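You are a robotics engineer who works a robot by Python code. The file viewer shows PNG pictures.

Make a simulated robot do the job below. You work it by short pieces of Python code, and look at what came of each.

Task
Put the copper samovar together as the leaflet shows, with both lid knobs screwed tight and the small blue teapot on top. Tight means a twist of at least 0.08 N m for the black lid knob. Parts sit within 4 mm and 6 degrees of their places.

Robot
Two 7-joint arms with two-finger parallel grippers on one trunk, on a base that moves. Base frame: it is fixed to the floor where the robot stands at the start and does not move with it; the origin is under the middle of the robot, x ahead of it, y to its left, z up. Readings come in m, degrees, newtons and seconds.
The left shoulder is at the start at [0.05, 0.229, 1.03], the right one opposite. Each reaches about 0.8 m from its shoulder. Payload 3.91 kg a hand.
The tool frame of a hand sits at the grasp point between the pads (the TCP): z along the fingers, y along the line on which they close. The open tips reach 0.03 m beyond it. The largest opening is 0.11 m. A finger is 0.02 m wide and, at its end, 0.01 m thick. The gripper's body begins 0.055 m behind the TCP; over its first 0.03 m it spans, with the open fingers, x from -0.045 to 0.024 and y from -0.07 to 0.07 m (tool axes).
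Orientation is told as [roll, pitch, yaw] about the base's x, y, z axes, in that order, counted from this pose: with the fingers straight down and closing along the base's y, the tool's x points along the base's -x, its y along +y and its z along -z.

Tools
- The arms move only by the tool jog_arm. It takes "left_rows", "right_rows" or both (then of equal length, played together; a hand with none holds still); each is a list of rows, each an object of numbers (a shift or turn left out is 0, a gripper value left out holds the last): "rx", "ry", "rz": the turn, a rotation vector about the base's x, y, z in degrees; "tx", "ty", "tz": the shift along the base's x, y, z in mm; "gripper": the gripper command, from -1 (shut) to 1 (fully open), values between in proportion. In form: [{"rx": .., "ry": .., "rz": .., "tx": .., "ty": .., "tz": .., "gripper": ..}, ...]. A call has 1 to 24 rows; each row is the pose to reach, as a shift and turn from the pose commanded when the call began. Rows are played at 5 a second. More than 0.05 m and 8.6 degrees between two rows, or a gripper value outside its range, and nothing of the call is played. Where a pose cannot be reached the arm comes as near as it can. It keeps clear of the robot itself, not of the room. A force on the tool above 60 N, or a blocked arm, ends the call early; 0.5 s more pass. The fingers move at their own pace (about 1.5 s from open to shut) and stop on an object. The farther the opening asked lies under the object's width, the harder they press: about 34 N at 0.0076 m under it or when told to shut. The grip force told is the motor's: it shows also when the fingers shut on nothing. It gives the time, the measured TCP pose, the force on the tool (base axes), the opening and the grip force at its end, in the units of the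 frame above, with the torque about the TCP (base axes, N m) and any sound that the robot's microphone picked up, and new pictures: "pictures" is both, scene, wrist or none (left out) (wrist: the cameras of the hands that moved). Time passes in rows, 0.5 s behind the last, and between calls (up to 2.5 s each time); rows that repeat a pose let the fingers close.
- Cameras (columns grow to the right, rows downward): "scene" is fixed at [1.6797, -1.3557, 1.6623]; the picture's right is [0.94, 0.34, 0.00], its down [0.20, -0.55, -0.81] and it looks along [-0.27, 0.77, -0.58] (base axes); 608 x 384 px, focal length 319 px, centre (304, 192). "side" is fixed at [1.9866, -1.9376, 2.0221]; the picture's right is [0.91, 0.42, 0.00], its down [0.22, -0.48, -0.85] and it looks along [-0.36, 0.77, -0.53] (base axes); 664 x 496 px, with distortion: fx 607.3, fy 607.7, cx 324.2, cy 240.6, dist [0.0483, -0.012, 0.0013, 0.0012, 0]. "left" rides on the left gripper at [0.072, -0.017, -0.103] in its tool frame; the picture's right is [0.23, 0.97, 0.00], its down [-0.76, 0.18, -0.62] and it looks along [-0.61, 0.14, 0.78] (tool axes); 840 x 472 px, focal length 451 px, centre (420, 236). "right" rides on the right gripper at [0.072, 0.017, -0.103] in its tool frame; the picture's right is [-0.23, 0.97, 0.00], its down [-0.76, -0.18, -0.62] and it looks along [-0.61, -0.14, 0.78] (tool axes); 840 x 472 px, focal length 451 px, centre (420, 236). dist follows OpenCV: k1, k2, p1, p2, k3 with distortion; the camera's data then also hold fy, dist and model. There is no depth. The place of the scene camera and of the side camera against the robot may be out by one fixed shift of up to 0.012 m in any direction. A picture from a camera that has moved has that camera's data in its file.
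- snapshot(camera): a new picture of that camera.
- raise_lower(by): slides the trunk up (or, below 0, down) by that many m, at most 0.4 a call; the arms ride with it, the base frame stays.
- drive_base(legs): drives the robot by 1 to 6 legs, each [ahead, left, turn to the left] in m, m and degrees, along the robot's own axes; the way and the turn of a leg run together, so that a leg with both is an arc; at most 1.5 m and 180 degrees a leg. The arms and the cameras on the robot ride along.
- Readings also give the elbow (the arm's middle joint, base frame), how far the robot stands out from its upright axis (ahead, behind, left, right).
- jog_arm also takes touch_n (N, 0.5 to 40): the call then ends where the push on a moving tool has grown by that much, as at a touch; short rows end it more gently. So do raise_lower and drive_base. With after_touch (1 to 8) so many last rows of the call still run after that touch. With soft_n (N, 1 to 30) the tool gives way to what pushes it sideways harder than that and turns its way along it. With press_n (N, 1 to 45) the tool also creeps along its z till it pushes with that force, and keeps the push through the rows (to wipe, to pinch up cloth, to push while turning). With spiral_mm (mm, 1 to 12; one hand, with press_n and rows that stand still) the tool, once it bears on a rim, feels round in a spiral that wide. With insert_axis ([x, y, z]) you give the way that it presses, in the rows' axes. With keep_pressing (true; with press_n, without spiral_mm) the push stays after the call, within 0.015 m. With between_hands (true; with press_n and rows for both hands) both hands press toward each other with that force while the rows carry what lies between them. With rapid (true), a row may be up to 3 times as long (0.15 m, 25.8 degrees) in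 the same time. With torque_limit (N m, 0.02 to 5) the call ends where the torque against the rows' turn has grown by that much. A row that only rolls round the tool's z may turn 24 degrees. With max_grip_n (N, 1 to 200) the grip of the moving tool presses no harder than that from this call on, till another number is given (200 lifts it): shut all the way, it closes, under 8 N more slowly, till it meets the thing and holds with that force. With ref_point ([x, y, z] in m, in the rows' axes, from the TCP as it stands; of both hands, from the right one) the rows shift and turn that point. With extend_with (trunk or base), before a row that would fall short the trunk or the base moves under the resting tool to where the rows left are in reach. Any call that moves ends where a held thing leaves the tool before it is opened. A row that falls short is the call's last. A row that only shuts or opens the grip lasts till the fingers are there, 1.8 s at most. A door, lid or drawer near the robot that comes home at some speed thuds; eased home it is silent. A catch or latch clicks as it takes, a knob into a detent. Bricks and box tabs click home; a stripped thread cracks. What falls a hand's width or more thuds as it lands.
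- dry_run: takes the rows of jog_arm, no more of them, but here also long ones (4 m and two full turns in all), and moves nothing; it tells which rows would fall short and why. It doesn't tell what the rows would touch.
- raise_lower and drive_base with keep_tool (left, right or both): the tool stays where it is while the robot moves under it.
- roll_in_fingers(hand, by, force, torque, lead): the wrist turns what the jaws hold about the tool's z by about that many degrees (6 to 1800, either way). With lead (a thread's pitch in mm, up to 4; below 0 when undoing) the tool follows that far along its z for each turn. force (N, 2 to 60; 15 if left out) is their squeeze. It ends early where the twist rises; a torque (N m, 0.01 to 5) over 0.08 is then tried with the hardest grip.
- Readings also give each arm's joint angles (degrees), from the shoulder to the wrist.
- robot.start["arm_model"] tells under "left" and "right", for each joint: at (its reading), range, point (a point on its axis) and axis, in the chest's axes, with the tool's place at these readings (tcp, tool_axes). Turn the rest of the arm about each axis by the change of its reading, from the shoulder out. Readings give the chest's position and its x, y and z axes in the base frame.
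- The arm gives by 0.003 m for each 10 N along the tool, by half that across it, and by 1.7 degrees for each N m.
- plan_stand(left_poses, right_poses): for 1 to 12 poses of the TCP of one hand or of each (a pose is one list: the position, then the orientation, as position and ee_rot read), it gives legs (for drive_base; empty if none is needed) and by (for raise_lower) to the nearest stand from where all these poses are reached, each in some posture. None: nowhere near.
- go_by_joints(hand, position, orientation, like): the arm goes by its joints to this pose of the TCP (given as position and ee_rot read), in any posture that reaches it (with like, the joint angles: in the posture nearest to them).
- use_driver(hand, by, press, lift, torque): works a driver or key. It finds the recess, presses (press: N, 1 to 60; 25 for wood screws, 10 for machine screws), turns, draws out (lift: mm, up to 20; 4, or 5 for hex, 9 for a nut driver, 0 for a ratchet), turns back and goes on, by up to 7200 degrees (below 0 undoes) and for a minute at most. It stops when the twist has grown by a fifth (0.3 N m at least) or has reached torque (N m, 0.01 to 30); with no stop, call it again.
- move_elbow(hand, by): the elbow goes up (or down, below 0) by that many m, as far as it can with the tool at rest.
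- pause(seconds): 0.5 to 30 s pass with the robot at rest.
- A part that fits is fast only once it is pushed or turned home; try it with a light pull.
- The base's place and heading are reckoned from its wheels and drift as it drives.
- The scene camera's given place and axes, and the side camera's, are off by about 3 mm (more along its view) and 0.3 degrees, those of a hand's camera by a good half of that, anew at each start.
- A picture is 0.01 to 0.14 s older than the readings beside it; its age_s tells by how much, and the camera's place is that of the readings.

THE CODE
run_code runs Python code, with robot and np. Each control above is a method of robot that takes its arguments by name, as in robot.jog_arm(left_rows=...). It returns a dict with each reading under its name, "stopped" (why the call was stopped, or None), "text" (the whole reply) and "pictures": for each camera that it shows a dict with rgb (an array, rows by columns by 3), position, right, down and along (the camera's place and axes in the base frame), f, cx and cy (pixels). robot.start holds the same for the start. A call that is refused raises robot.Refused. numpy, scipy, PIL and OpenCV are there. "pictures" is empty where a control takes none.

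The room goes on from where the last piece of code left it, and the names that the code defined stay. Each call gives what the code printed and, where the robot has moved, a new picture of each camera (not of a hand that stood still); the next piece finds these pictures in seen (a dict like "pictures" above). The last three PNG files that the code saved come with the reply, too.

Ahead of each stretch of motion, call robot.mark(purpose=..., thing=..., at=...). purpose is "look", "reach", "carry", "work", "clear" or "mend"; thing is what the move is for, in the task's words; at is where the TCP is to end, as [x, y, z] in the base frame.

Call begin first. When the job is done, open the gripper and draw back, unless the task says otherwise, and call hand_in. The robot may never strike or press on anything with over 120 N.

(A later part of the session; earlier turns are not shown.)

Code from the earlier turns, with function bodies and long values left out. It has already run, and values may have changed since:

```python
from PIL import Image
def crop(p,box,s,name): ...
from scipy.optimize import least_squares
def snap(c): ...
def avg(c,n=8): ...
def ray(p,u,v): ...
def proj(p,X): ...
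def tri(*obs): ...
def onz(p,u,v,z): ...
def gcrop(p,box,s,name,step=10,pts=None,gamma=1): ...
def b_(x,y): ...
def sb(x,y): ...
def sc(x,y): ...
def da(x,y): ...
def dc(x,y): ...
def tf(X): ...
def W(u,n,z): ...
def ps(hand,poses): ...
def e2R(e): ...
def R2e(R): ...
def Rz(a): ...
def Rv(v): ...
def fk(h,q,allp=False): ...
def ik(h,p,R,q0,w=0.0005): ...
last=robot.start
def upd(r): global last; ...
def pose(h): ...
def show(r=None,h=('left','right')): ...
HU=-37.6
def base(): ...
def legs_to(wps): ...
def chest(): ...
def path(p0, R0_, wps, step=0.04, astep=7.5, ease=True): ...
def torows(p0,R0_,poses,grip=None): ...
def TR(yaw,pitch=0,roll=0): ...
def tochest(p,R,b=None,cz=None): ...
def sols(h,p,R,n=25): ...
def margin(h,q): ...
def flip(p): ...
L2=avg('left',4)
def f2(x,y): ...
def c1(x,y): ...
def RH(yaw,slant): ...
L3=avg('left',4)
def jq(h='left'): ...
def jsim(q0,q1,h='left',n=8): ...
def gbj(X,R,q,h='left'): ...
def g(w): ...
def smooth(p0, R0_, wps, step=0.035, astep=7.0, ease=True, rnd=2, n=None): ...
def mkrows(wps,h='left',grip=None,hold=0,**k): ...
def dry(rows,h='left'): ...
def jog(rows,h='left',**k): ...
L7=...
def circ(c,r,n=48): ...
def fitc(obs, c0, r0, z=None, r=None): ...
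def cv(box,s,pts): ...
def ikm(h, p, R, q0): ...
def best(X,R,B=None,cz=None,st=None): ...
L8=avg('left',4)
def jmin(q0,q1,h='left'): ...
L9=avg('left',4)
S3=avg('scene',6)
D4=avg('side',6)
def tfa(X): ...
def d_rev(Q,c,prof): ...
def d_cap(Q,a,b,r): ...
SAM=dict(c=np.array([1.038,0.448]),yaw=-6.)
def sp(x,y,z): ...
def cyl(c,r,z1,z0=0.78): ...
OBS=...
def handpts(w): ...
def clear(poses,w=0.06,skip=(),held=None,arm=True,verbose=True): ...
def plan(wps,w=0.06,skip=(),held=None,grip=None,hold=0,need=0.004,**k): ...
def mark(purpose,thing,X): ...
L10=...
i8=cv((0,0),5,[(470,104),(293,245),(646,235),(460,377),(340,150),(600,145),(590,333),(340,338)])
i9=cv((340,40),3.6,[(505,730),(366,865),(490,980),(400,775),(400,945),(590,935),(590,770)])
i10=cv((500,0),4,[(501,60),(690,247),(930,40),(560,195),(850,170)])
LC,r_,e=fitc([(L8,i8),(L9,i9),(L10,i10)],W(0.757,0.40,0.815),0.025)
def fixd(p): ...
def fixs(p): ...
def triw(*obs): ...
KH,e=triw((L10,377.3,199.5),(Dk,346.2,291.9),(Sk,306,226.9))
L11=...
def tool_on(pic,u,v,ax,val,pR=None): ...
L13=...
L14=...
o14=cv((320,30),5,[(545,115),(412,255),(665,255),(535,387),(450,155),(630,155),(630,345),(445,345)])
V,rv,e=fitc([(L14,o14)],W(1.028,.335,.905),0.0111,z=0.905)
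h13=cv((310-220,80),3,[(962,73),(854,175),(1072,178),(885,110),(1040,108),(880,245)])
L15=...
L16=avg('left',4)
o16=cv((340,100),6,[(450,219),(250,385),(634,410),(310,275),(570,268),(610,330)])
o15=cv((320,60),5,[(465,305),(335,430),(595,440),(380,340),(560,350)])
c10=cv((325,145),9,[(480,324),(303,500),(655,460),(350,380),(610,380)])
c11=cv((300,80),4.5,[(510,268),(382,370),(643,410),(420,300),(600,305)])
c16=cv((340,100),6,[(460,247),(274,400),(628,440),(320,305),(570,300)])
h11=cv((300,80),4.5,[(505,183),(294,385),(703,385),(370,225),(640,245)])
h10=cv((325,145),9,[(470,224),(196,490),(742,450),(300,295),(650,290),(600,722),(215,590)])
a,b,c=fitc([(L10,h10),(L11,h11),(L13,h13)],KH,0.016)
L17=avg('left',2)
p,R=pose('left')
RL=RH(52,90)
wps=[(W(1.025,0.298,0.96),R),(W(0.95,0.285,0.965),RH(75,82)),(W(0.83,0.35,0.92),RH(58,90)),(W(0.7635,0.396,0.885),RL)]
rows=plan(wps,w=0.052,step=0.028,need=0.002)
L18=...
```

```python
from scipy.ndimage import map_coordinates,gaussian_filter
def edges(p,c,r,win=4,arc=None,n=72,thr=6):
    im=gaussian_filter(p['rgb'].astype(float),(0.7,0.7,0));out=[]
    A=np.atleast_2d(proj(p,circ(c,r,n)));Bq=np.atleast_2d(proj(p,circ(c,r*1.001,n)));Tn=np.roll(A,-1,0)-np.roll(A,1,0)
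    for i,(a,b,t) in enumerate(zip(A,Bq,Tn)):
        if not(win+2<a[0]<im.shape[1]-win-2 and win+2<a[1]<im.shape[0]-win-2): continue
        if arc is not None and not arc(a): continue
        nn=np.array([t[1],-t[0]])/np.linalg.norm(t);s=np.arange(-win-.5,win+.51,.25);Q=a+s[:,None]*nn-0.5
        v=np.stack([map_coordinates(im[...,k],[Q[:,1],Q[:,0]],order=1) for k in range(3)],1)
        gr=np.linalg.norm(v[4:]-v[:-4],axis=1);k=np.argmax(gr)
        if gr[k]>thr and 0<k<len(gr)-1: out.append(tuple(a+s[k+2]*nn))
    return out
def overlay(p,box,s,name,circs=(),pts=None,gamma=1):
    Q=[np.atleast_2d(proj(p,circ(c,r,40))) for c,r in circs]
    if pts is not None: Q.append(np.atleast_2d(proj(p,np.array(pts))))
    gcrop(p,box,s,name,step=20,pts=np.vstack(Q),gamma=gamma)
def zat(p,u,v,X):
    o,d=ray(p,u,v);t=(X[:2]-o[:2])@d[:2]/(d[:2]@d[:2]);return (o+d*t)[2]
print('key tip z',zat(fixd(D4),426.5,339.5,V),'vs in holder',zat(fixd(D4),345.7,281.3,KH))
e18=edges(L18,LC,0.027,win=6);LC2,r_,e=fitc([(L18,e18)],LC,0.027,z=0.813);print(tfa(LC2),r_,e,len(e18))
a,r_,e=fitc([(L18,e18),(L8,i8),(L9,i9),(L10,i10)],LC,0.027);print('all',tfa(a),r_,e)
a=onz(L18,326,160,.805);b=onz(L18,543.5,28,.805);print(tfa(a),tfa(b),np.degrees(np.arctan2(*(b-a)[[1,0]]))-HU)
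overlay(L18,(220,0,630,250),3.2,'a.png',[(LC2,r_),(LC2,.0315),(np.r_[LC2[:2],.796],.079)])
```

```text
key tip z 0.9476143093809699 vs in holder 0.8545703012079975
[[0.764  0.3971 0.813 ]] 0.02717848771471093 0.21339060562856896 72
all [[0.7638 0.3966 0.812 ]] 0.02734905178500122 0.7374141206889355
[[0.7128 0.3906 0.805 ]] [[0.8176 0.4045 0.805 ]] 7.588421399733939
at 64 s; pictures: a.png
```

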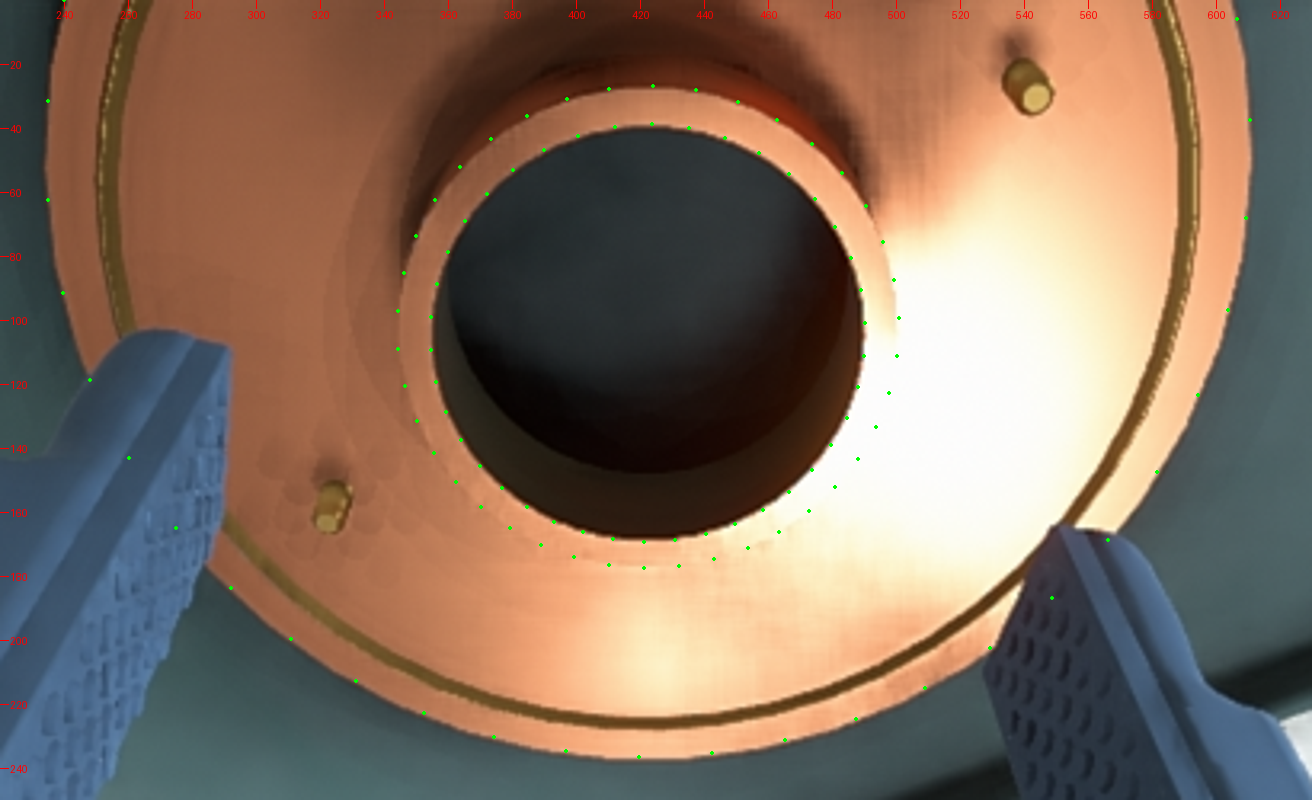

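```python
cb=fitc([(L8,cv((0,0),5,[(510,451),(707,290),(640,405),(400,430)])),(L10,cv((500,0),4,[(409,60),(450,195),(530,260)]))],LC,0.0315,r=0.0315);print('collar foot',tfa(cb[0]),cb[2])
zt=max(cb[0][2],0.796)+0.0025+0.03
OBS.pop('lid');Xl=np.r_[LC2[:2],zt]
rows=plan([(Xl+[0,0,.02],RL),(Xl,RL)],w=0.082,step=0.015)
if rows:
    mark('reach','lid',Xl);jog(rows)
    p,R=pose('left');print(tfa(p),tfa(Xl))
    if abs(last['left_force'][2])<3:
        jog([dict(gripper=g(0.05))]);L19=avg('left',3);pL,RLg=pose('left')
```

```text
collar foot [[0.7638 0.3968 0.797 ]] 1.1820919956226634
clearance {'table': (0.014, 6)} q end [  47.  125. -110.   98.  -61.   35.    4.]
6 rows: every row is in reach
t 65.5 stopped: None | base [1.1316, -1.0017, -37.3] chest z 1.1519
  left [1.5476, -0.5167, 0.8305] [0.0, -0.2, -165.8] F [0.3, 0.8, 0.2] M [-0.02, 0.02, -0.01] w 0.0819 0.1 q [46.5, 125.4, -109.1, 98.0, -60.2, 35.5, 3.8]
  extra {"left joints allow a turn about the tool's z of": [180.0, -260.0]}
  table frame [0.764 0.397 0.83 ]
[[0.7641 0.397  0.8305]] [[0.764  0.3971 0.8295]]
t 66.2 stopped: None | base [1.1316, -1.0017, -37.3] chest z 1.1519
  left [1.5477, -0.5168, 0.8304] [0.0, -0.2, -165.8] F [0.8, -0.1, -0.7] M [-0.07, 0.04, 0.03] w 0.0605 34.2 q [46.5, 125.4, -109.1, 98.0, -60.2, 35.5, 3.7]
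  extra {'left_mean force': [0.01, 0.37, -0.06], 'right_mean force': [-0.05, -0.51, 0.11], "left joints allow a turn about the tool's z of": [180.0, -260.0]}
  table frame [0.764 0.397 0.83 ]
at 66 s; pictures: scene, left, side
```

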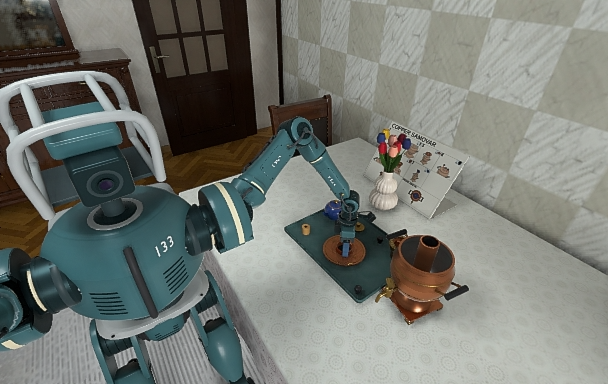

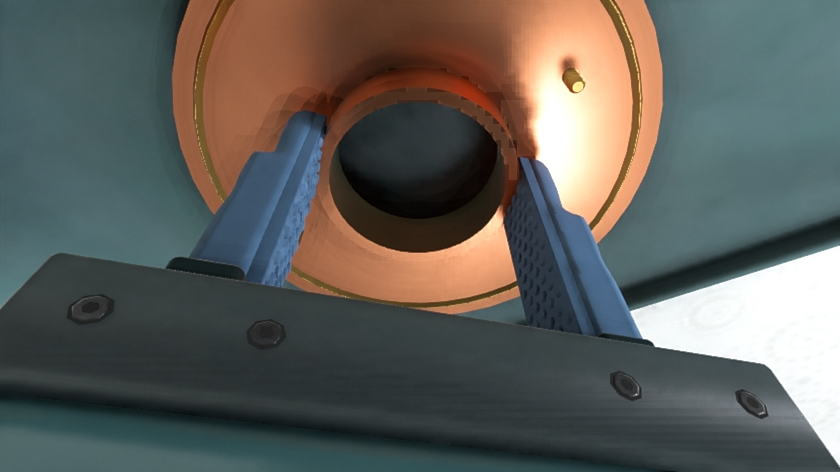

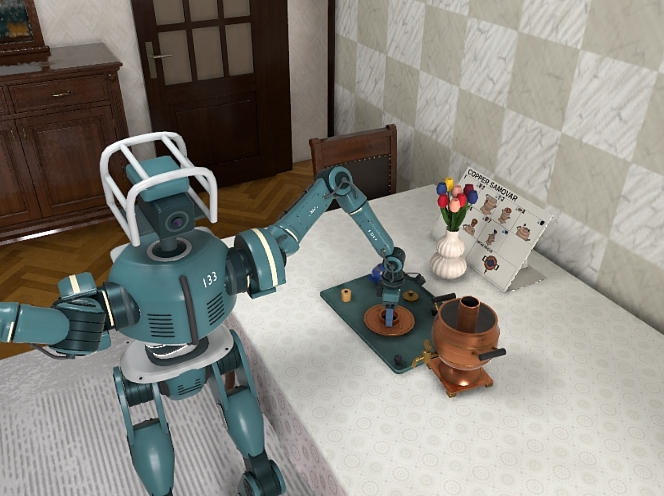

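```python
c0=W(0.979,0.873,1.045)
print('chim z',zat(L2,278.3,225.2,c0),'r',np.linalg.norm(onz(L2,256.5,221,1.046)-onz(L2,300,229.5,1.046))/2)
a,b,e=fitc([(L2,cv((200,0),4.5,[(672,905),(400,762),(560,925),(230,742),(560,815),(250,862)])),(L3,[(532.5,177),(747.5,181),(640,143.5),(690,207),(560,200)])],W(0.979,0.873,1.0),0.079);print('rim',tfa(a),b,e)
RIMz,RIMr=a[2],b
eo=edges(L17,np.r_[W(*SAM['c'],1.0)[:2],1.0],0.079,win=25,n=360)
Image.fromarray(L17['rgb']).save('a.png')
heldL=np.array([[.079*np.cos(t),.079*np.sin(t),z] for t in np.arange(24)*np.pi/12 for z in(.033,.0455)]+[[.03*np.cos(t),.03*np.sin(t),.0455] for t in np.arange(12)*np.pi/6])
Rl2=Rz(-7.2-7.4)@RLg
Xh=W(*SAM['c'],1.108)
wps=[(pL+[0,0,.05],RLg),(W(0.79,0.41,1.0),RLg),(W(0.87,0.43,1.10),Rz(-7)@RLg),(Xh,Rl2)]
rows=plan(wps,w=0.06,held=heldL,skip=('table',),n=22,need=0.008)
```

```text
chim z 1.041322044539313 r 0.02357987683930822
rim [[0.9825 0.8751 0.994 ]] 0.07581924075900942 0.6538703205610282
clearance {'body': (0.011, 17), 'handles': (0.019, 10), 'cap': (0.035, 2)} q end [ -6. 123. -23.  60. -46.  85.  -1.]
22 rows: every row is in reach
at 66 s; pictures: scene, side, a.png
```

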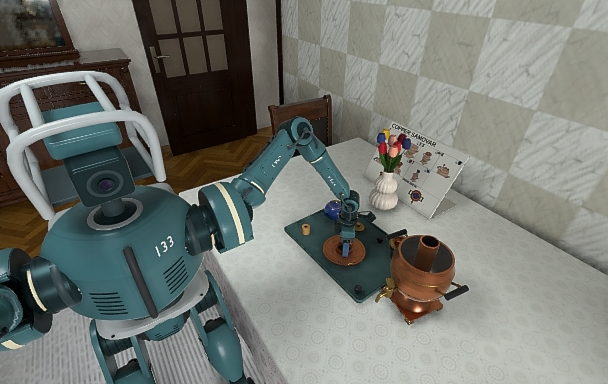

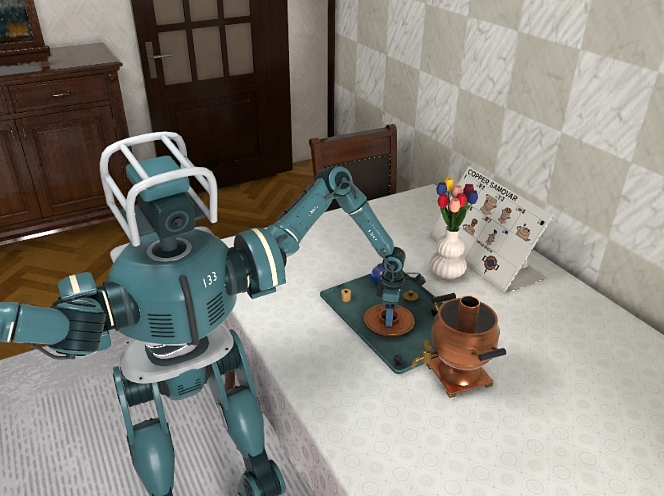

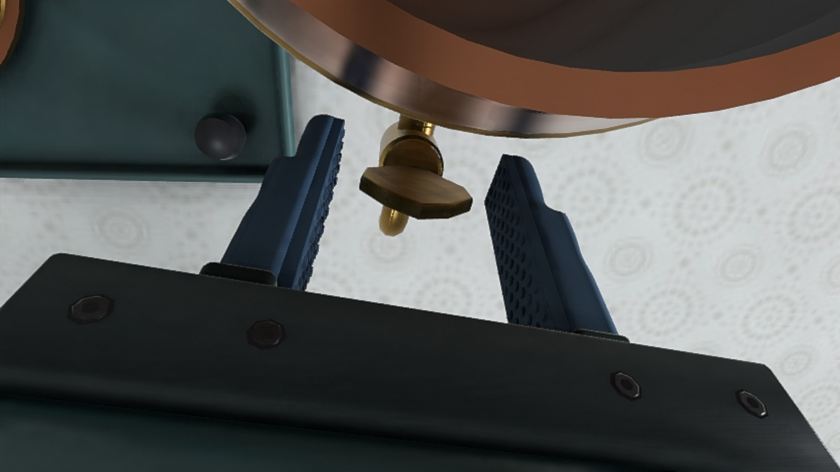

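```python
a,b,e=fitc([(L17,[(300,3),(380,58),(500,102),(620,118),(720,113),(836,88)])],W(*SAM['c'],.994),0.076,z=0.994);print('rim by L17',tfa(a),b,e)
wps=[(pL+[0,0,.05],RLg),(W(0.775,0.41,1.01),RLg),(W(0.86,0.43,1.112),Rz(-7)@RLg),(Xh,Rl2)]
rows=plan(wps,w=0.06,held=heldL,skip=('table',),n=23,need=0.008)
if rows:
    mark('carry','lid',W(*SAM['c'],1.033));jog(rows);L20=avg('left',4)
    p,R=pose('left')
    overlay(L20,(290,50,550,290),4,'a.png',[(W(*SAM['c'],1.041),.0236),(p+R@RLg.T@(LC2-pL),.0272)],gamma=.8)
```

```text
rim by L17 [[1.0479 0.4539 0.994 ]] 0.08273409781265183 1.7450616806671748
clearance {'body': (0.016, 23), 'handles': (0.036, 11), 'cap': (0.035, 2)} q end [ -8. 125. -26.  60. -42.  83.  -2.]
23 rows: every row is in reach
t 71.3 stopped: None | base [1.1316, -1.0017, -37.3] chest z 1.1519
  left [1.7989, -0.6458, 1.1065] [-0.3, -0.1, 179.9] F [0.2, 0.3, -2.6] M [0.0, -0.05, -0.01] w 0.0605 33.6 q [-6.4, 123.2, -22.8, 59.5, -46.9, 85.0, -0.4]
  extra {"left joints allow a turn about the tool's z of": [180.0, -200.0]}
  table frame [1.042 0.448 1.106]
at 71 s; pictures: scene, left, side, a.png
```

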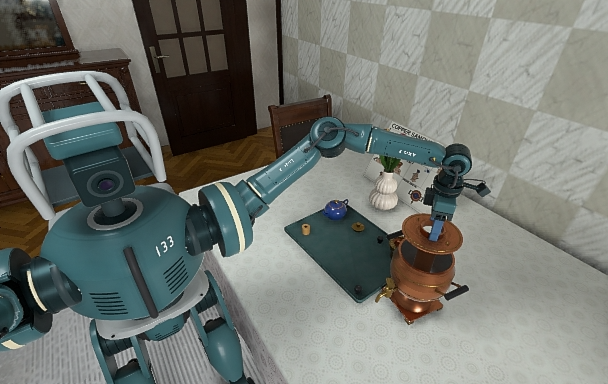

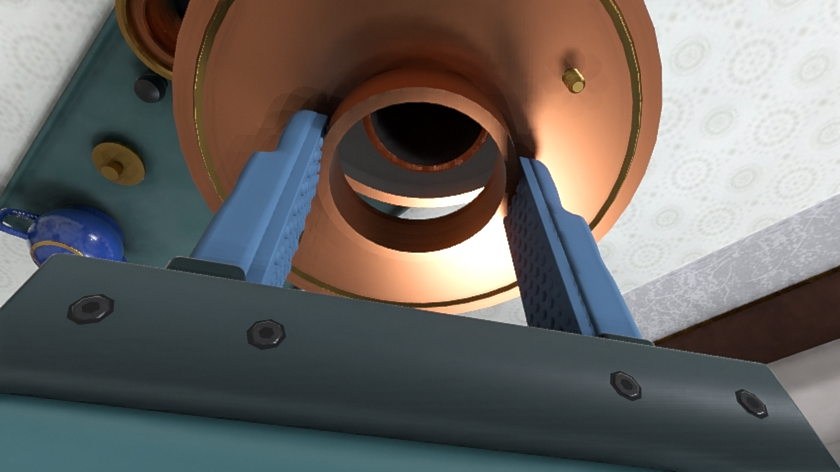

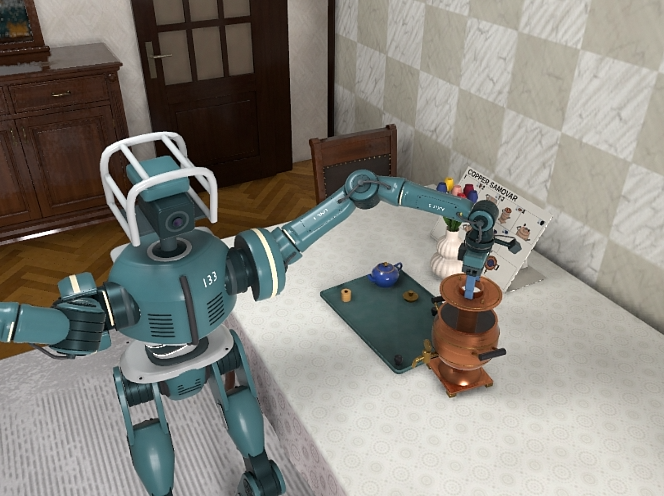

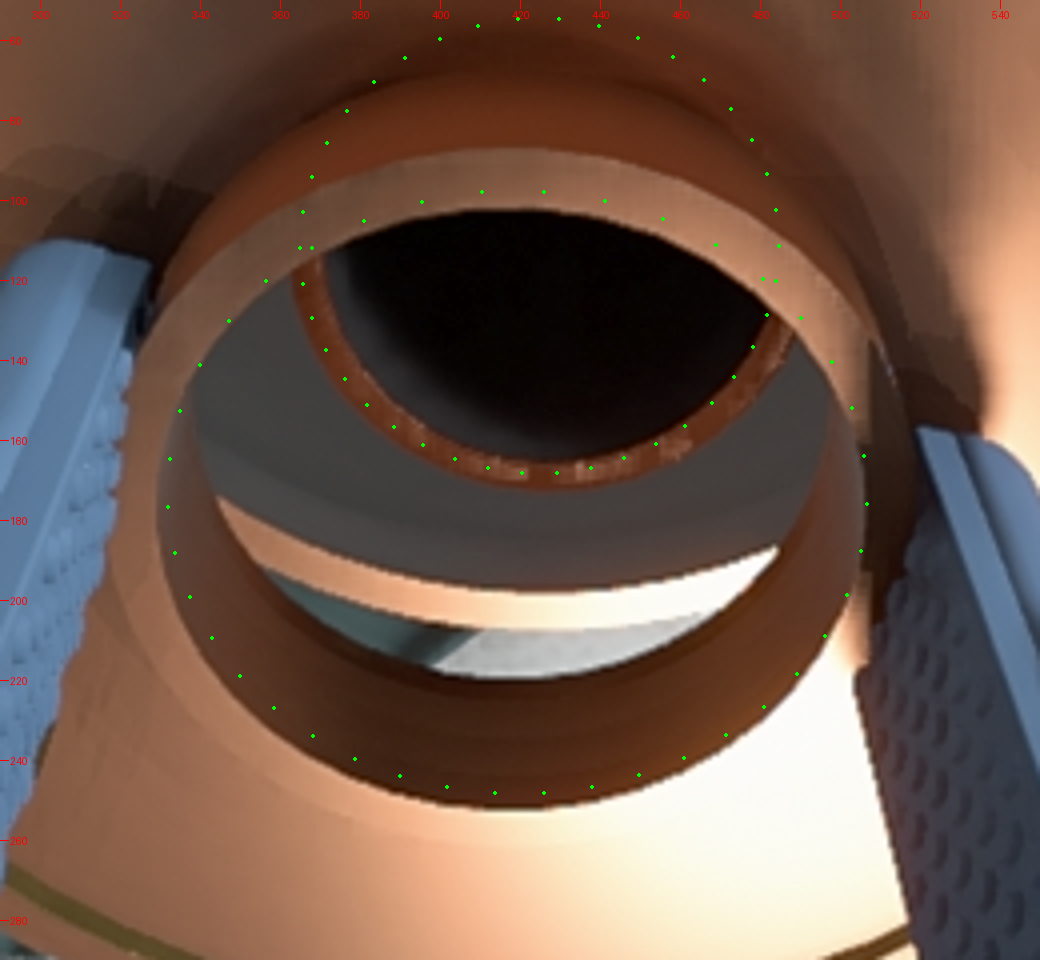

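```python
def cres(p,px,c,r):
    out=[]
    for u,v in px:
        Q=onz(p,u,v,c[2]); d=Q[:2]-c[:2]; n=np.linalg.norm(d); Qc=np.r_[c[:2]+d/n*r,c[2]]; t=np.r_[-d[1],d[0],0]/n
        a=proj(p,Qc);b=proj(p,Qc+t*1e-4)-a;b/=np.linalg.norm(b); out.append(b[0]*(v-a[1])-b[1]*(u-a[0]))
    return np.array(out)
bx=(290,50)
ch=cv(bx,4,[(292,285),(330,378),(420,456),(545,491),(660,470),(745,415),(793,345)])
ri20=cv(bx,4,[(218,496),(350,560),(540,593),(700,572),(778,547)]);ro20=cv(bx,4,[(258,565),(400,616),(540,631),(720,609)])
ri17=[(385,2),(460,38),(560,65),(640,71),(740,58),(836,28)];ro17=[(293,3),(378,55),(500,101),(620,118),(720,113),(836,88)]
Dq,Sq=fixd(D4),fixs(S3)
chD=cv((380,270),7,[(561,213),(702,232),(628,181),(632,265)]);riD=cv((380,270),7,[(411,295),(824,345),(660,455),(500,411),(780,420)])
chS=cv((350,215),8,[(561,195),(721,232),(625,158),(660,271)]);riS=cv((350,215),8,[(387,255),(838,360),(690,478),(500,420)])
def f(x):
    c=x[:2];C1=np.r_[c,x[2]];C2=np.r_[c,x[4]];od=np.r_[x[7:9],0];os_=np.r_[x[9:11],0]
    return np.r_[cres(L20,ch,C1,x[3]),cres(L20,ri20,C2,x[5]),cres(L20,ro20,C2,x[6]),.2*cres(L17,ri17,C2,x[5]),.2*cres(L17,ro17,C2,x[6]),
      cres(Dq,chD,C1+od,x[3]),cres(Dq,riD,C2+od,x[6]),cres(Sq,chS,C1+os_,x[3]),cres(Sq,riS,C2+os_,x[6]),x[7:]/0.003]
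s=least_squares(f,np.r_[W(*SAM['c'],0)[:2],1.043,.0245,.995,.071,.077,0,0,0,0],x_scale=1e-3);x=s.x
print(tfa(np.r_[x[:2],x[2]]),x[3:],np.round(s.fun,1))
CH=np.r_[x[:2],x[2]];CHr=x[3];RIMz=x[4]
p,R=pose('left');cl=p+R@RLg.T@(LC2-pL)
el=edges(L20,cl,.0272,win=7);CL,r_,e=fitc([(L20,el)],cl,.0272,r=0.0272);print('lid in hand',tfa(CL),e,R.T@(CL-p))
for z in (1.041,1.045,1.049): a,b,e=fitc([(L20,ch)],CH,.024,z=z);print(z,tfa(a),b,e)
st=onz(L20,578,86.5,CL[2]-0.008);print('stud heading',np.degrees(np.arctan2(*(st-CL)[[1,0]]))-HU,np.linalg.norm((st-CL)[:2]))
print('sam heading',np.degrees(np.arctan2(*(CH-V)[[1,0]]))-HU-90,np.linalg.norm((CH-V)[:2]))
```

```text
[[1.045  0.4472 1.0418]] [ 0.026   0.9968  0.0696  0.0759 -0.0015  0.0015 -0.0025  0.0022] [ 0.1  0.1 -0.6 -0.2  0.1  0.5 -0.1  0.3 -0.3 -0.5 -0.7 -0.3  0.6  0.4 -0.   0.4  0.8  0.7  0.4  0.3 -0.4 -0.8 -0.5 -0.5 -0.6 -0.4  0.2  1.3 -0.2 -0.2 -0.
 -0.3 -0.1 -0.2  0.2 -0.3 -0.5  0.1  0.   0.5  0.1  0.3 -0.5 -0.1 -0.5 -0.5  0.5 -0.8  0.7]
lid in hand [[1.0411 0.4483 1.0911]] 0.7514743735394354 [-0.0004 -0.0007  0.0154]
1.041 [[1.0449 0.447  1.041 ]] 0.026204685904697423 0.22986444202134432
1.045 [[1.046  0.4484 1.045 ]] 0.025584089436026344 0.22986444201359454
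1.049 [[1.0471 0.4498 1.049 ]] 0.02496349298810978 0.22986444176987852
stud heading -7.2866899423615905 0.05379902071971604
sam heading -7.94073207575488 0.11277774482341506
at 71 s; pictures: none, as the robot has not moved
```

```python
tb=cv(bx,4,[(510,680),(300,605),(215,490),(700,625),(800,510),(400,660)])
a,b,e=fitc([(L20,tb)],CL-[0,0,.025],.0272,r=.0272);print('tube bottom',tfa(a),e,R.T@(a-p))
dz_tube=(p-a)[2]
d=W(1.0455,0.4477,0)-CL;d[2]=0
Xa=p+d;Xa[2]=1.045+dz_tube+0.004
Ra=Rz(-0.4)@RH(R2e(R)[2]-HU-180,90)
print(tfa(Xa),R2e(Ra),R2e(R))
mark('carry','lid',np.r_[Xa[:2],1.033])
rows=torows(p,R,smooth(p,R,[(Xa+[0,0,0.006],Ra),(Xa,Ra)],n=5));rows+=[rows[-1]]
jog(rows);L21=avg('left',4);p,R=pose('left')
overlay(L21,(290,50,550,290),4,'a.png',[(np.r_[W(1.0455,.4477,0)[:2],1.043],.0258)],gamma=.7)
```

```text
tube bottom [[1.0402 0.4474 1.0701]] 0.09210476478020936 [-0.0017 -0.0004  0.0364]
[[1.0463 0.4474 1.0854]] [  0.    0.  179.5] [ -0.3  -0.1 179.9]
t 72.8 stopped: None | base [1.1316, -1.0017, -37.3] chest z 1.1519
  left [1.8034, -0.6505, 1.0853] [0.2, 0.0, 179.4] F [0.0, 0.4, -2.8] M [0.01, -0.01, 0.01] w 0.0605 34.3 q [-7.4, 121.6, -22.6, 60.8, -47.3, 82.3, 0.1]
  extra {"left joints allow a turn about the tool's z of": [180.0, -200.0]}
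  table frame [1.048 0.447 1.085]
at 73 s; pictures: scene, left, side, a.png
```

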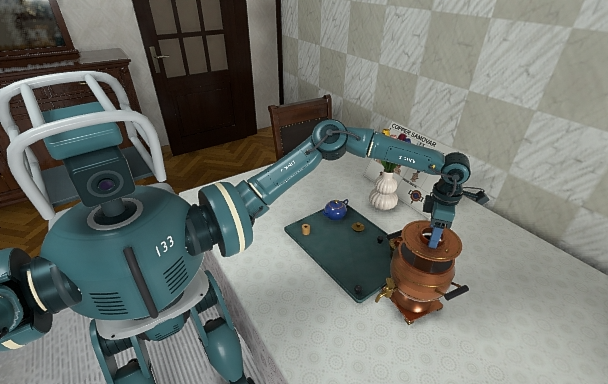

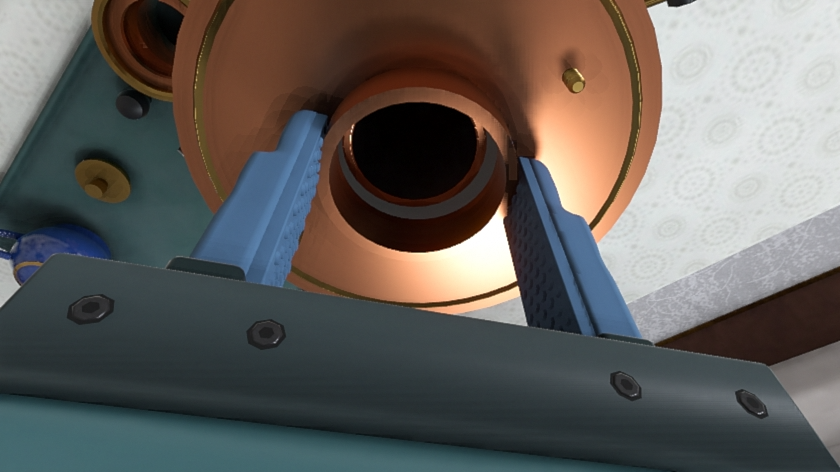

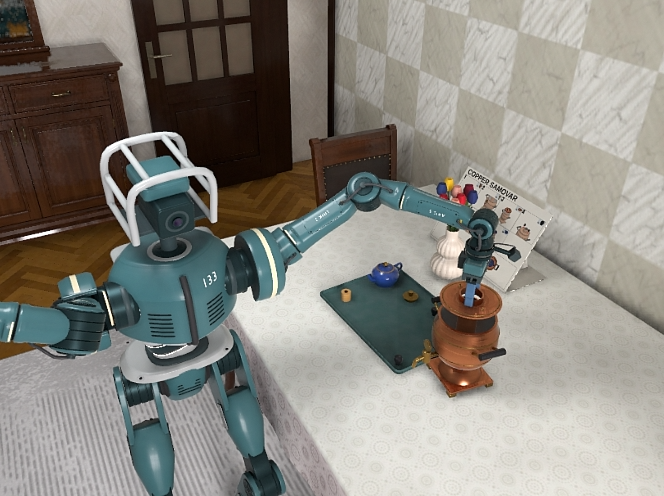

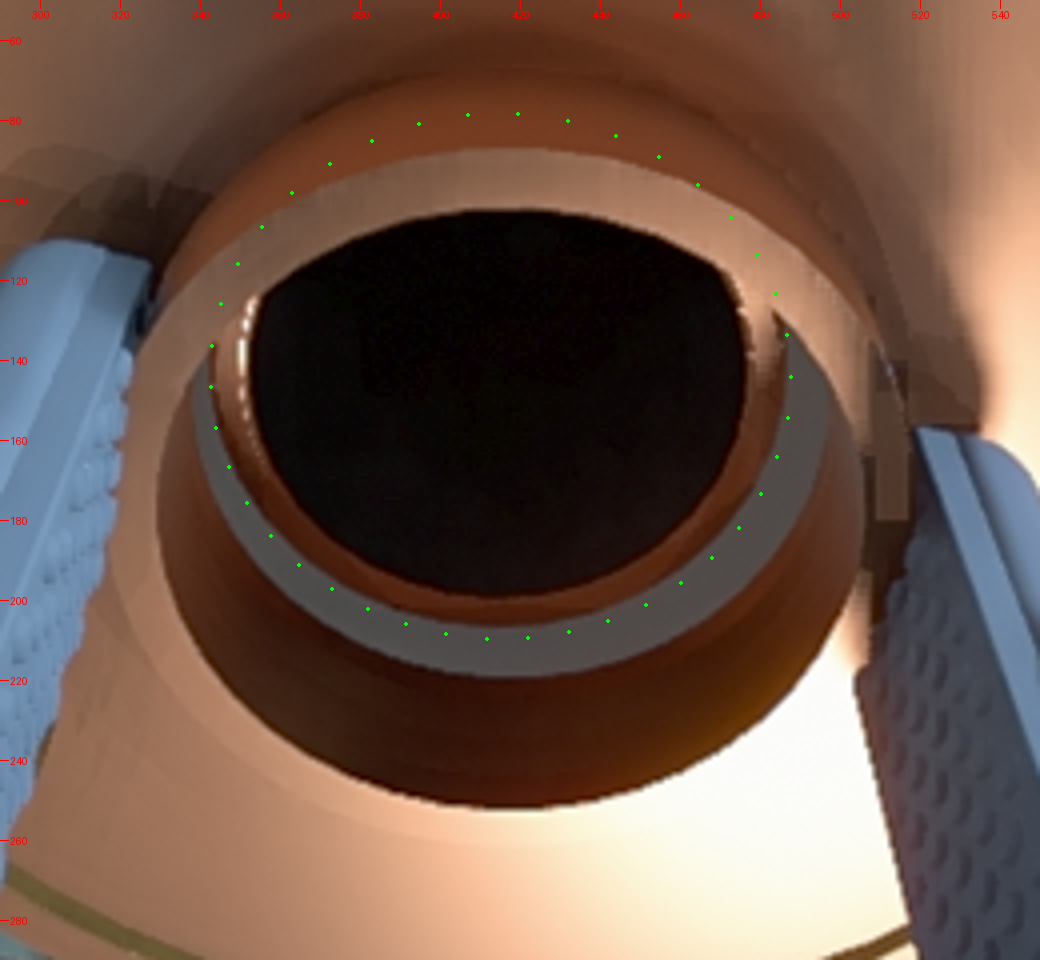

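```python
ch21=cv(bx,4,[(211,370),(235,470),(310,562),(410,613),(500,626),(610,607),(710,540),(770,445),(786,360)])
a,b,e=fitc([(L20,ch),(L21,ch21)],CH,.0257);print('both',tfa(a),b,e)
a,b,e=fitc([(L21,ch21)],CH,.0257,r=.0257);print('L21',tfa(a),b,e);CH2=a
t2,_,e=fitc([(L21,tb)],p-[0,0,.036],.0272,r=.0272);print('tube',tfa(t2),e)
d=(CH2-t2)*1000;print(d)
dx,dy=float(np.clip(d[0],-2,2)),float(np.clip(d[1],-2,2))
zs=[-1,-3]+list(np.linspace(-7,-62,15))
mark('carry','lid',np.r_[p[:2],1.033])
jog([dict(tx=dx,ty=dy,tz=float(z)) for z in zs],touch_n=4.0)
L22=avg('left',3);gcrop(avg('side',6),(425,280,515,375),10,'a.png')
```

```text
both [[1.0412 0.4429 1.0286]] 0.02793318050733652 0.58766575731014
L21 [[1.0455 0.4481 1.0413]] 0.0257 0.20432153131390096
tube [[1.0464 0.4472 1.048 ]] 0.1296726732766599
[-0.1392  1.3216 -6.6785]
t 76.7 stopped: stopped in row 17 (left hand): the force on the tool changed by as much as was asked; the commanded pose now lies on the row's line, as far along as the tool got | base [1.1316, -1.0017, -37.3] chest z 1.1518
  left [1.8043, -0.649, 1.0326] [0.1, 0.0, 179.4] F [-0.7, -0.2, -1.8] M [0.06, -0.01, 0.05] w 0.0605 34.1 q [-8.1, 117.7, -24.7, 64.5, -49.5, 75.7, 1.6]
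  extra {"left joints allow a turn about the tool's z of": [180.0, -210.0], 'stopped in row 17 (left hand)': "the force on the tool changed by as much as was asked; the commanded pose now lies on the row's line, as far along as the tool got"}
  table frame [1.048 0.449 1.033]
at 77 s; pictures: scene, left, side, a.png
```

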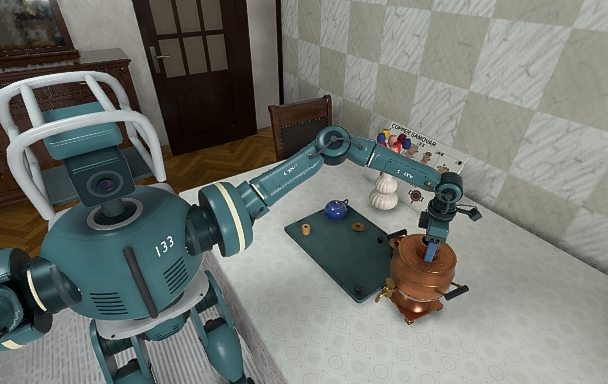

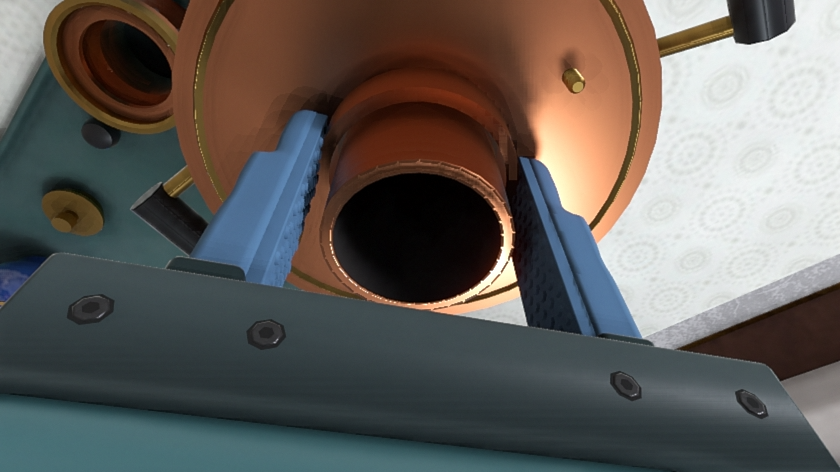

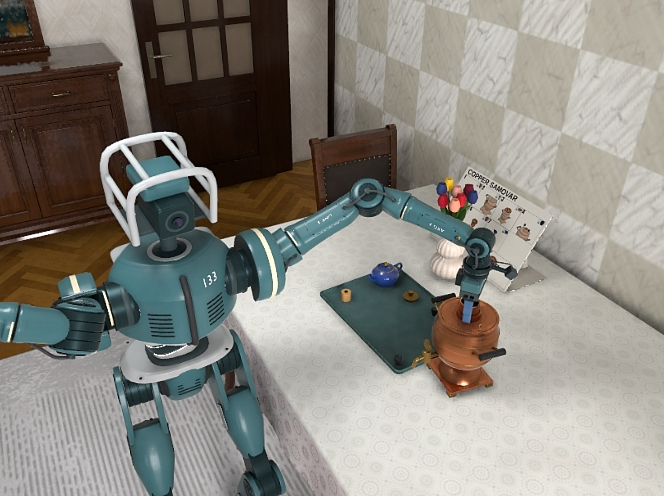

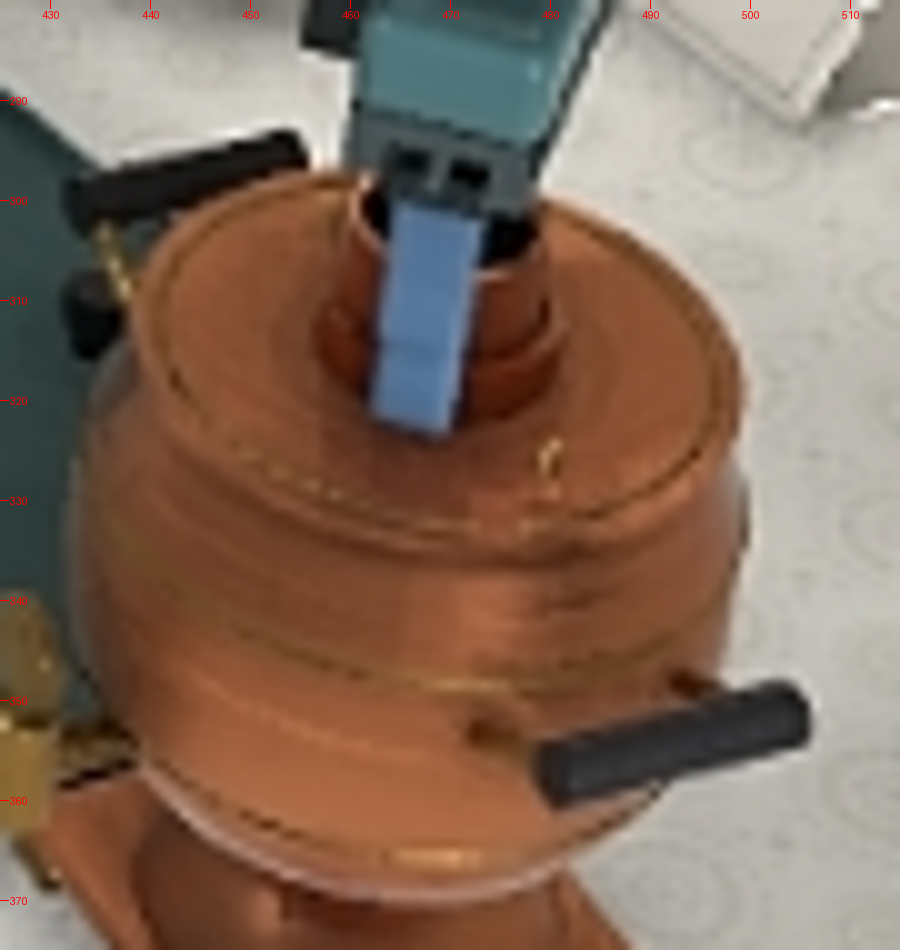

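```python
mark('work','lid',pose('left')[0])
jog([dict(tz=-1.5),dict(tz=-3),dict(tz=-4.5),dict(tz=-4.5),dict(tz=-4.5)])
pLs,RLs=pose('left');L23=avg('left',2)
```

```text
t 77.8 stopped: None | base [1.1316, -1.0017, -37.3] chest z 1.1496
  left [1.8029, -0.649, 1.0312] [0.0, 0.1, 179.5] F [-0.4, 0.4, 5.9] M [0.01, -0.01, 0.01] w 0.0605 34.0 q [-8.1, 117.7, -24.7, 64.6, -49.6, 75.5, 1.7]
  extra {'left_mean force': [0.42, 0.01, 5.67], 'right_mean force': [0.14, 0.27, 0.3], "left joints allow a turn about the tool's z of": [180.0, -210.0]}
  table frame [1.047 0.448 1.031]
at 78 s; pictures: scene, side
```

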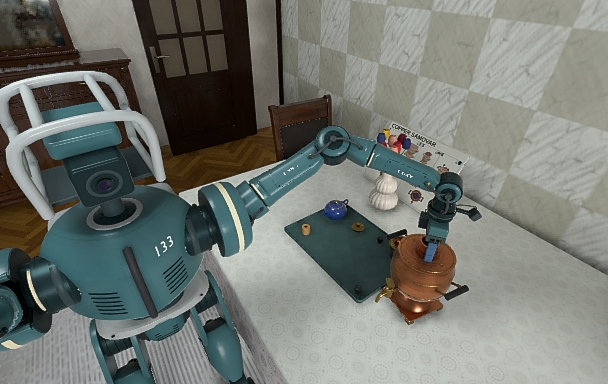

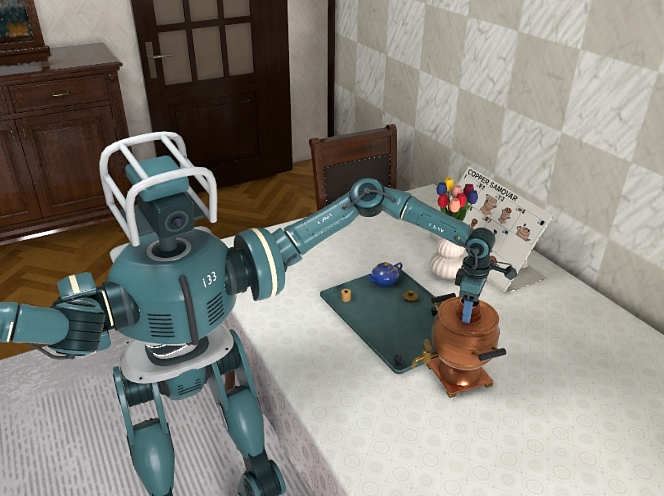

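```python
gcrop(L22,(30,0,210,250),4.2,'a.png',step=20,gamma=.8)
gcrop(L7,(20,20,120,110),8,'b.png',step=10,gamma=.6)
gcrop(L17,(170,90,380,300),4.5,'c.png',step=20,gamma=.6)
```

```text
at 78 s; pictures: a.png, b.png, c.png
```

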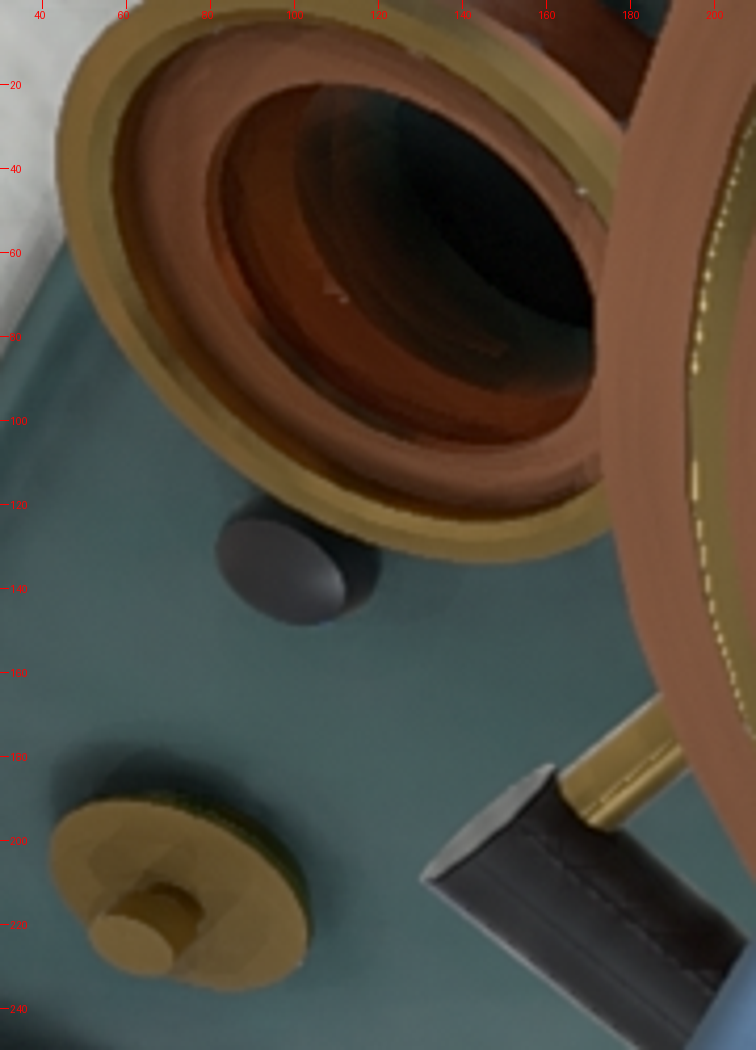

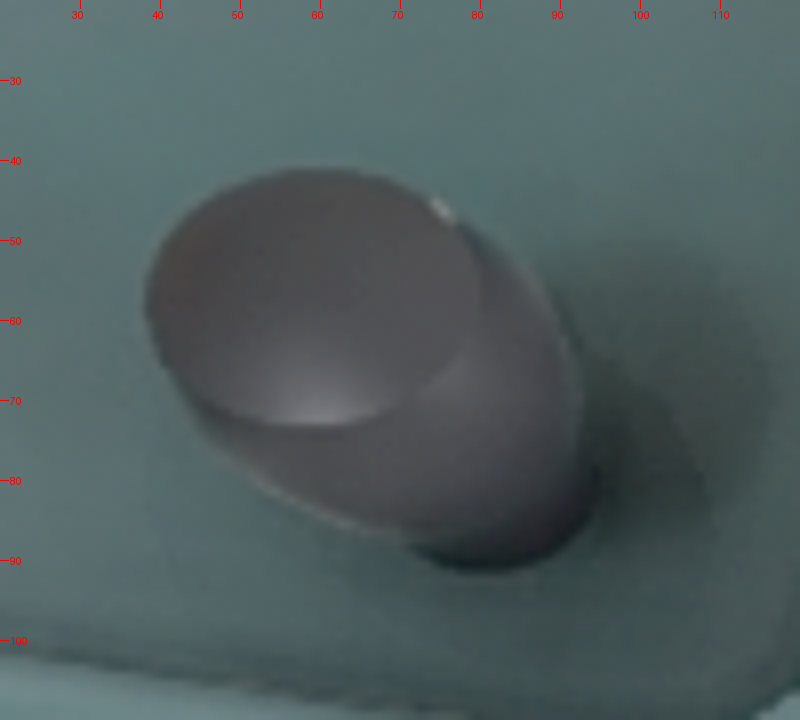

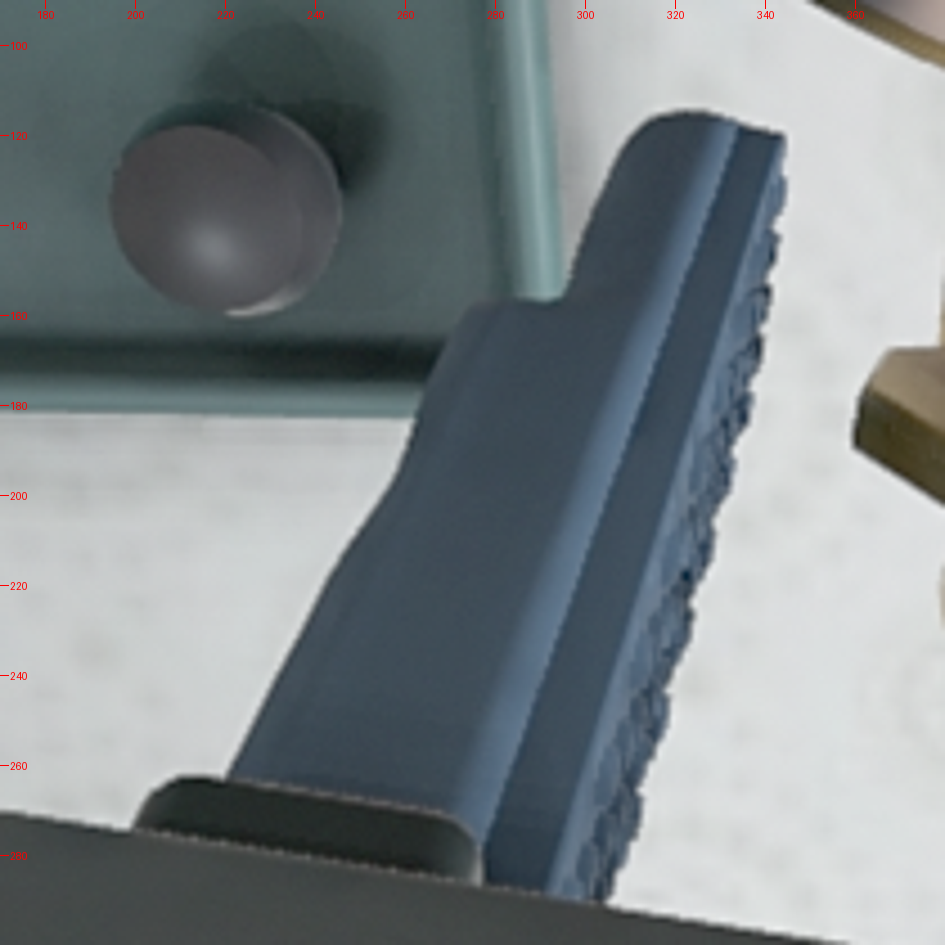

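```python
def picpose(pic):
    # tool pose from the picture's own camera data
    Cw=np.c_[pic['right'],pic['down'],pic['along']];R=Cw@CT.T;return pic['position']-R@CP,R
p,R=pose('left');CT=R.T@np.c_[L23['right'],L23['down'],L23['along']];CP=R.T@(L23['position']-p);print(CP)
pr=picpose(L17)
for nm,(x,y) in dict(tipin=(783,135),tipout=(632,140),stepin=(566,296),stepout=(470,308),mid=(395,478),base=(226,772),basein=(548,890)).items():
    print(nm,tool_on(L17,170+x/4.5,90+y/4.5,0,0.0105,pr))
k9=cv((340,40),3.6,[(670,100),(784,100),(730,33),(722,160),(688,55),(770,138)]);k22=cv((30,0),4.2,[(216,552),(345,592),(255,516),(305,625),(245,600),(315,540)])
K1,r_,e=fitc([(L9,k9),(L22,k22)],W(.80,.54,.81),.01);print('k1 top',tfa(K1),r_,e)
k17=cv((170,90),4.5,[(110,205),(190,126),(303,215),(215,310),(135,270),(270,152)])
k14=edges(L14,W(.934,.319,.81),.011,win=2)
k7=cv((20,20),8,[(145,305),(320,168),(482,285),(310,426),(195,400),(200,205),(430,390)])
a,b,e=fitc([(L17,k17)],W(.934,.319,.81),.0105,r=r_);print('k2 top',tfa(a),b,e);K2=fitc([(L17,k17)],W(.934,.319,.81),.0105,z=K1[2])[0];print(tfa(K2))
a,b,e=fitc([(L7,k7)],W(.934,.319,.81),.0105,z=K1[2]);print('k2 by L7',tfa(a),b,e);a7=a
ft=cv((20,20),8,[(420,553),(490,573),(565,545),(597,490)]);a,b,e=fitc([(L7,ft)],a7-[0,0,.025],.008,z=.785);print('foot',tfa(a),b,e)
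for z in (.795,.80,.805): print(z,'belly r',[np.linalg.norm((onz(L7,20+x/8,20+y/8,z)-a7)[:2]).round(4) for x,y in[(582,380),(260,488),(545,280),(380,535)]])
cp9=cv((340,40),3.6,[(130,195),(217,195),(173,151),(173,240)]);cp22=cv((30,0),4.2,[(90,930),(173,958),(118,915),(148,976)])
CAPk,b,e=fitc([(L9,cp9),(L22,cp22)],W(.7,.52,.81),.008);print('cap knob',tfa(CAPk),b,e)
cp9=cv((340,40),3.6,[(36,195),(304,200),(168,59),(172,339)]);cp22=cv((30,0),4.2,[(49,855),(312,930),(120,799),(235,992),(245,840)])
CAPr,b,e=fitc([(L9,cp9),(L22,cp22)],W(.7,.52,.80),.025);print('cap rim',tfa(CAPr),b,e)
```

```text
[ 0.0722 -0.0168 -0.1031]
tipin [ 0.0105 -0.0263  0.0262]
tipout [ 0.0105 -0.0354  0.0208]
stepin [ 0.0105 -0.0352  0.    ]
stepout [ 0.0105 -0.0398 -0.0033]
mid [ 0.0105 -0.0392 -0.02  ]
base [ 0.0105 -0.0399 -0.0418]
basein [ 0.0105 -0.0263 -0.0454]
k1 top [[0.7992 0.545  0.8079]] 0.011192090133123668 1.0538776714925149
k2 top [[0.9315 0.3188 0.8064]] 0.011192090133123668 0.32613548768761613
[[0.9321 0.3192 0.8079]]
k2 by L7 [[0.9323 0.317  0.8079]] 0.01108171028324691 0.20780131363834412
foot [[0.9337 0.316  0.785 ]] 0.00756269474139365 0.06248564297536604
0.795 belly r [np.float64(0.0121), np.float64(0.0124), np.float64(0.0142), np.float64(0.0118)]
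0.8 belly r [np.float64(0.0143), np.float64(0.0129), np.float64(0.0136), np.float64(0.0149)]
0.805 belly r [np.float64(0.0173), np.float64(0.0147), np.float64(0.0143), np.float64(0.0184)]
cap knob [[0.6949 0.5235 0.8132]] 0.00798656840581997 1.1096717116401582
cap rim [[0.695  0.5233 0.7957]] 0.025825802633017772 0.8808822883527446
at 78 s; pictures: none, as the robot has not moved
```

```python
SAM.update(c=np.array([1.0455,0.448]),yaw=-7.6)
OBS['body']=lambda Q:d_rev(Q,SAM['c'],[(.09,.78),(.09,.805),(.05,.83),(.04,.86),(.078,.90),(.091,.93),(.091,.965),(.08,.99),(.08,.999),(.0315,1.0),(.0315,1.0155),(.026,1.016),(.026,1.042)])
OBS['k1']=cyl((.799,.545),.0125,.808);OBS['k2']=cyl((.932,.318),.0125,.808);OBS['cap']=cyl((.695,.5235),.026,.813)
mark('clear','lid',pLs+[0,0,.06])
jog([dict(tz=2.5),dict(tz=2.5,gripper=g(0.08)),dict(tz=2.5,gripper=g(0.08)),dict(tz=8,gripper=g(0.08)),dict(tz=25),dict(tz=48),dict(tz=64)])
L24=avg('left',4)
overlay(L24,(200,0,660,300),2.8,'a.png',[(W(*SAM['c'],1.0415),.0257),(W(*SAM['c'],.997),.079)])
```

```text
t 80.3 stopped: None | base [1.1316, -1.0017, -37.3] chest z 1.1503
  left [1.8038, -0.649, 1.0916] [0.1, 0.1, 179.4] F [0.7, 0.1, -0.7] M [0.01, -0.03, 0.0] w 0.0797 0.1 q [-7.0, 121.7, -22.4, 60.4, -47.6, 83.0, -0.2]
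  extra {"left joints allow a turn about the tool's z of": [180.0, -200.0]}
  table frame [1.048 0.448 1.092]
at 80 s; pictures: scene, left, side, a.png
```

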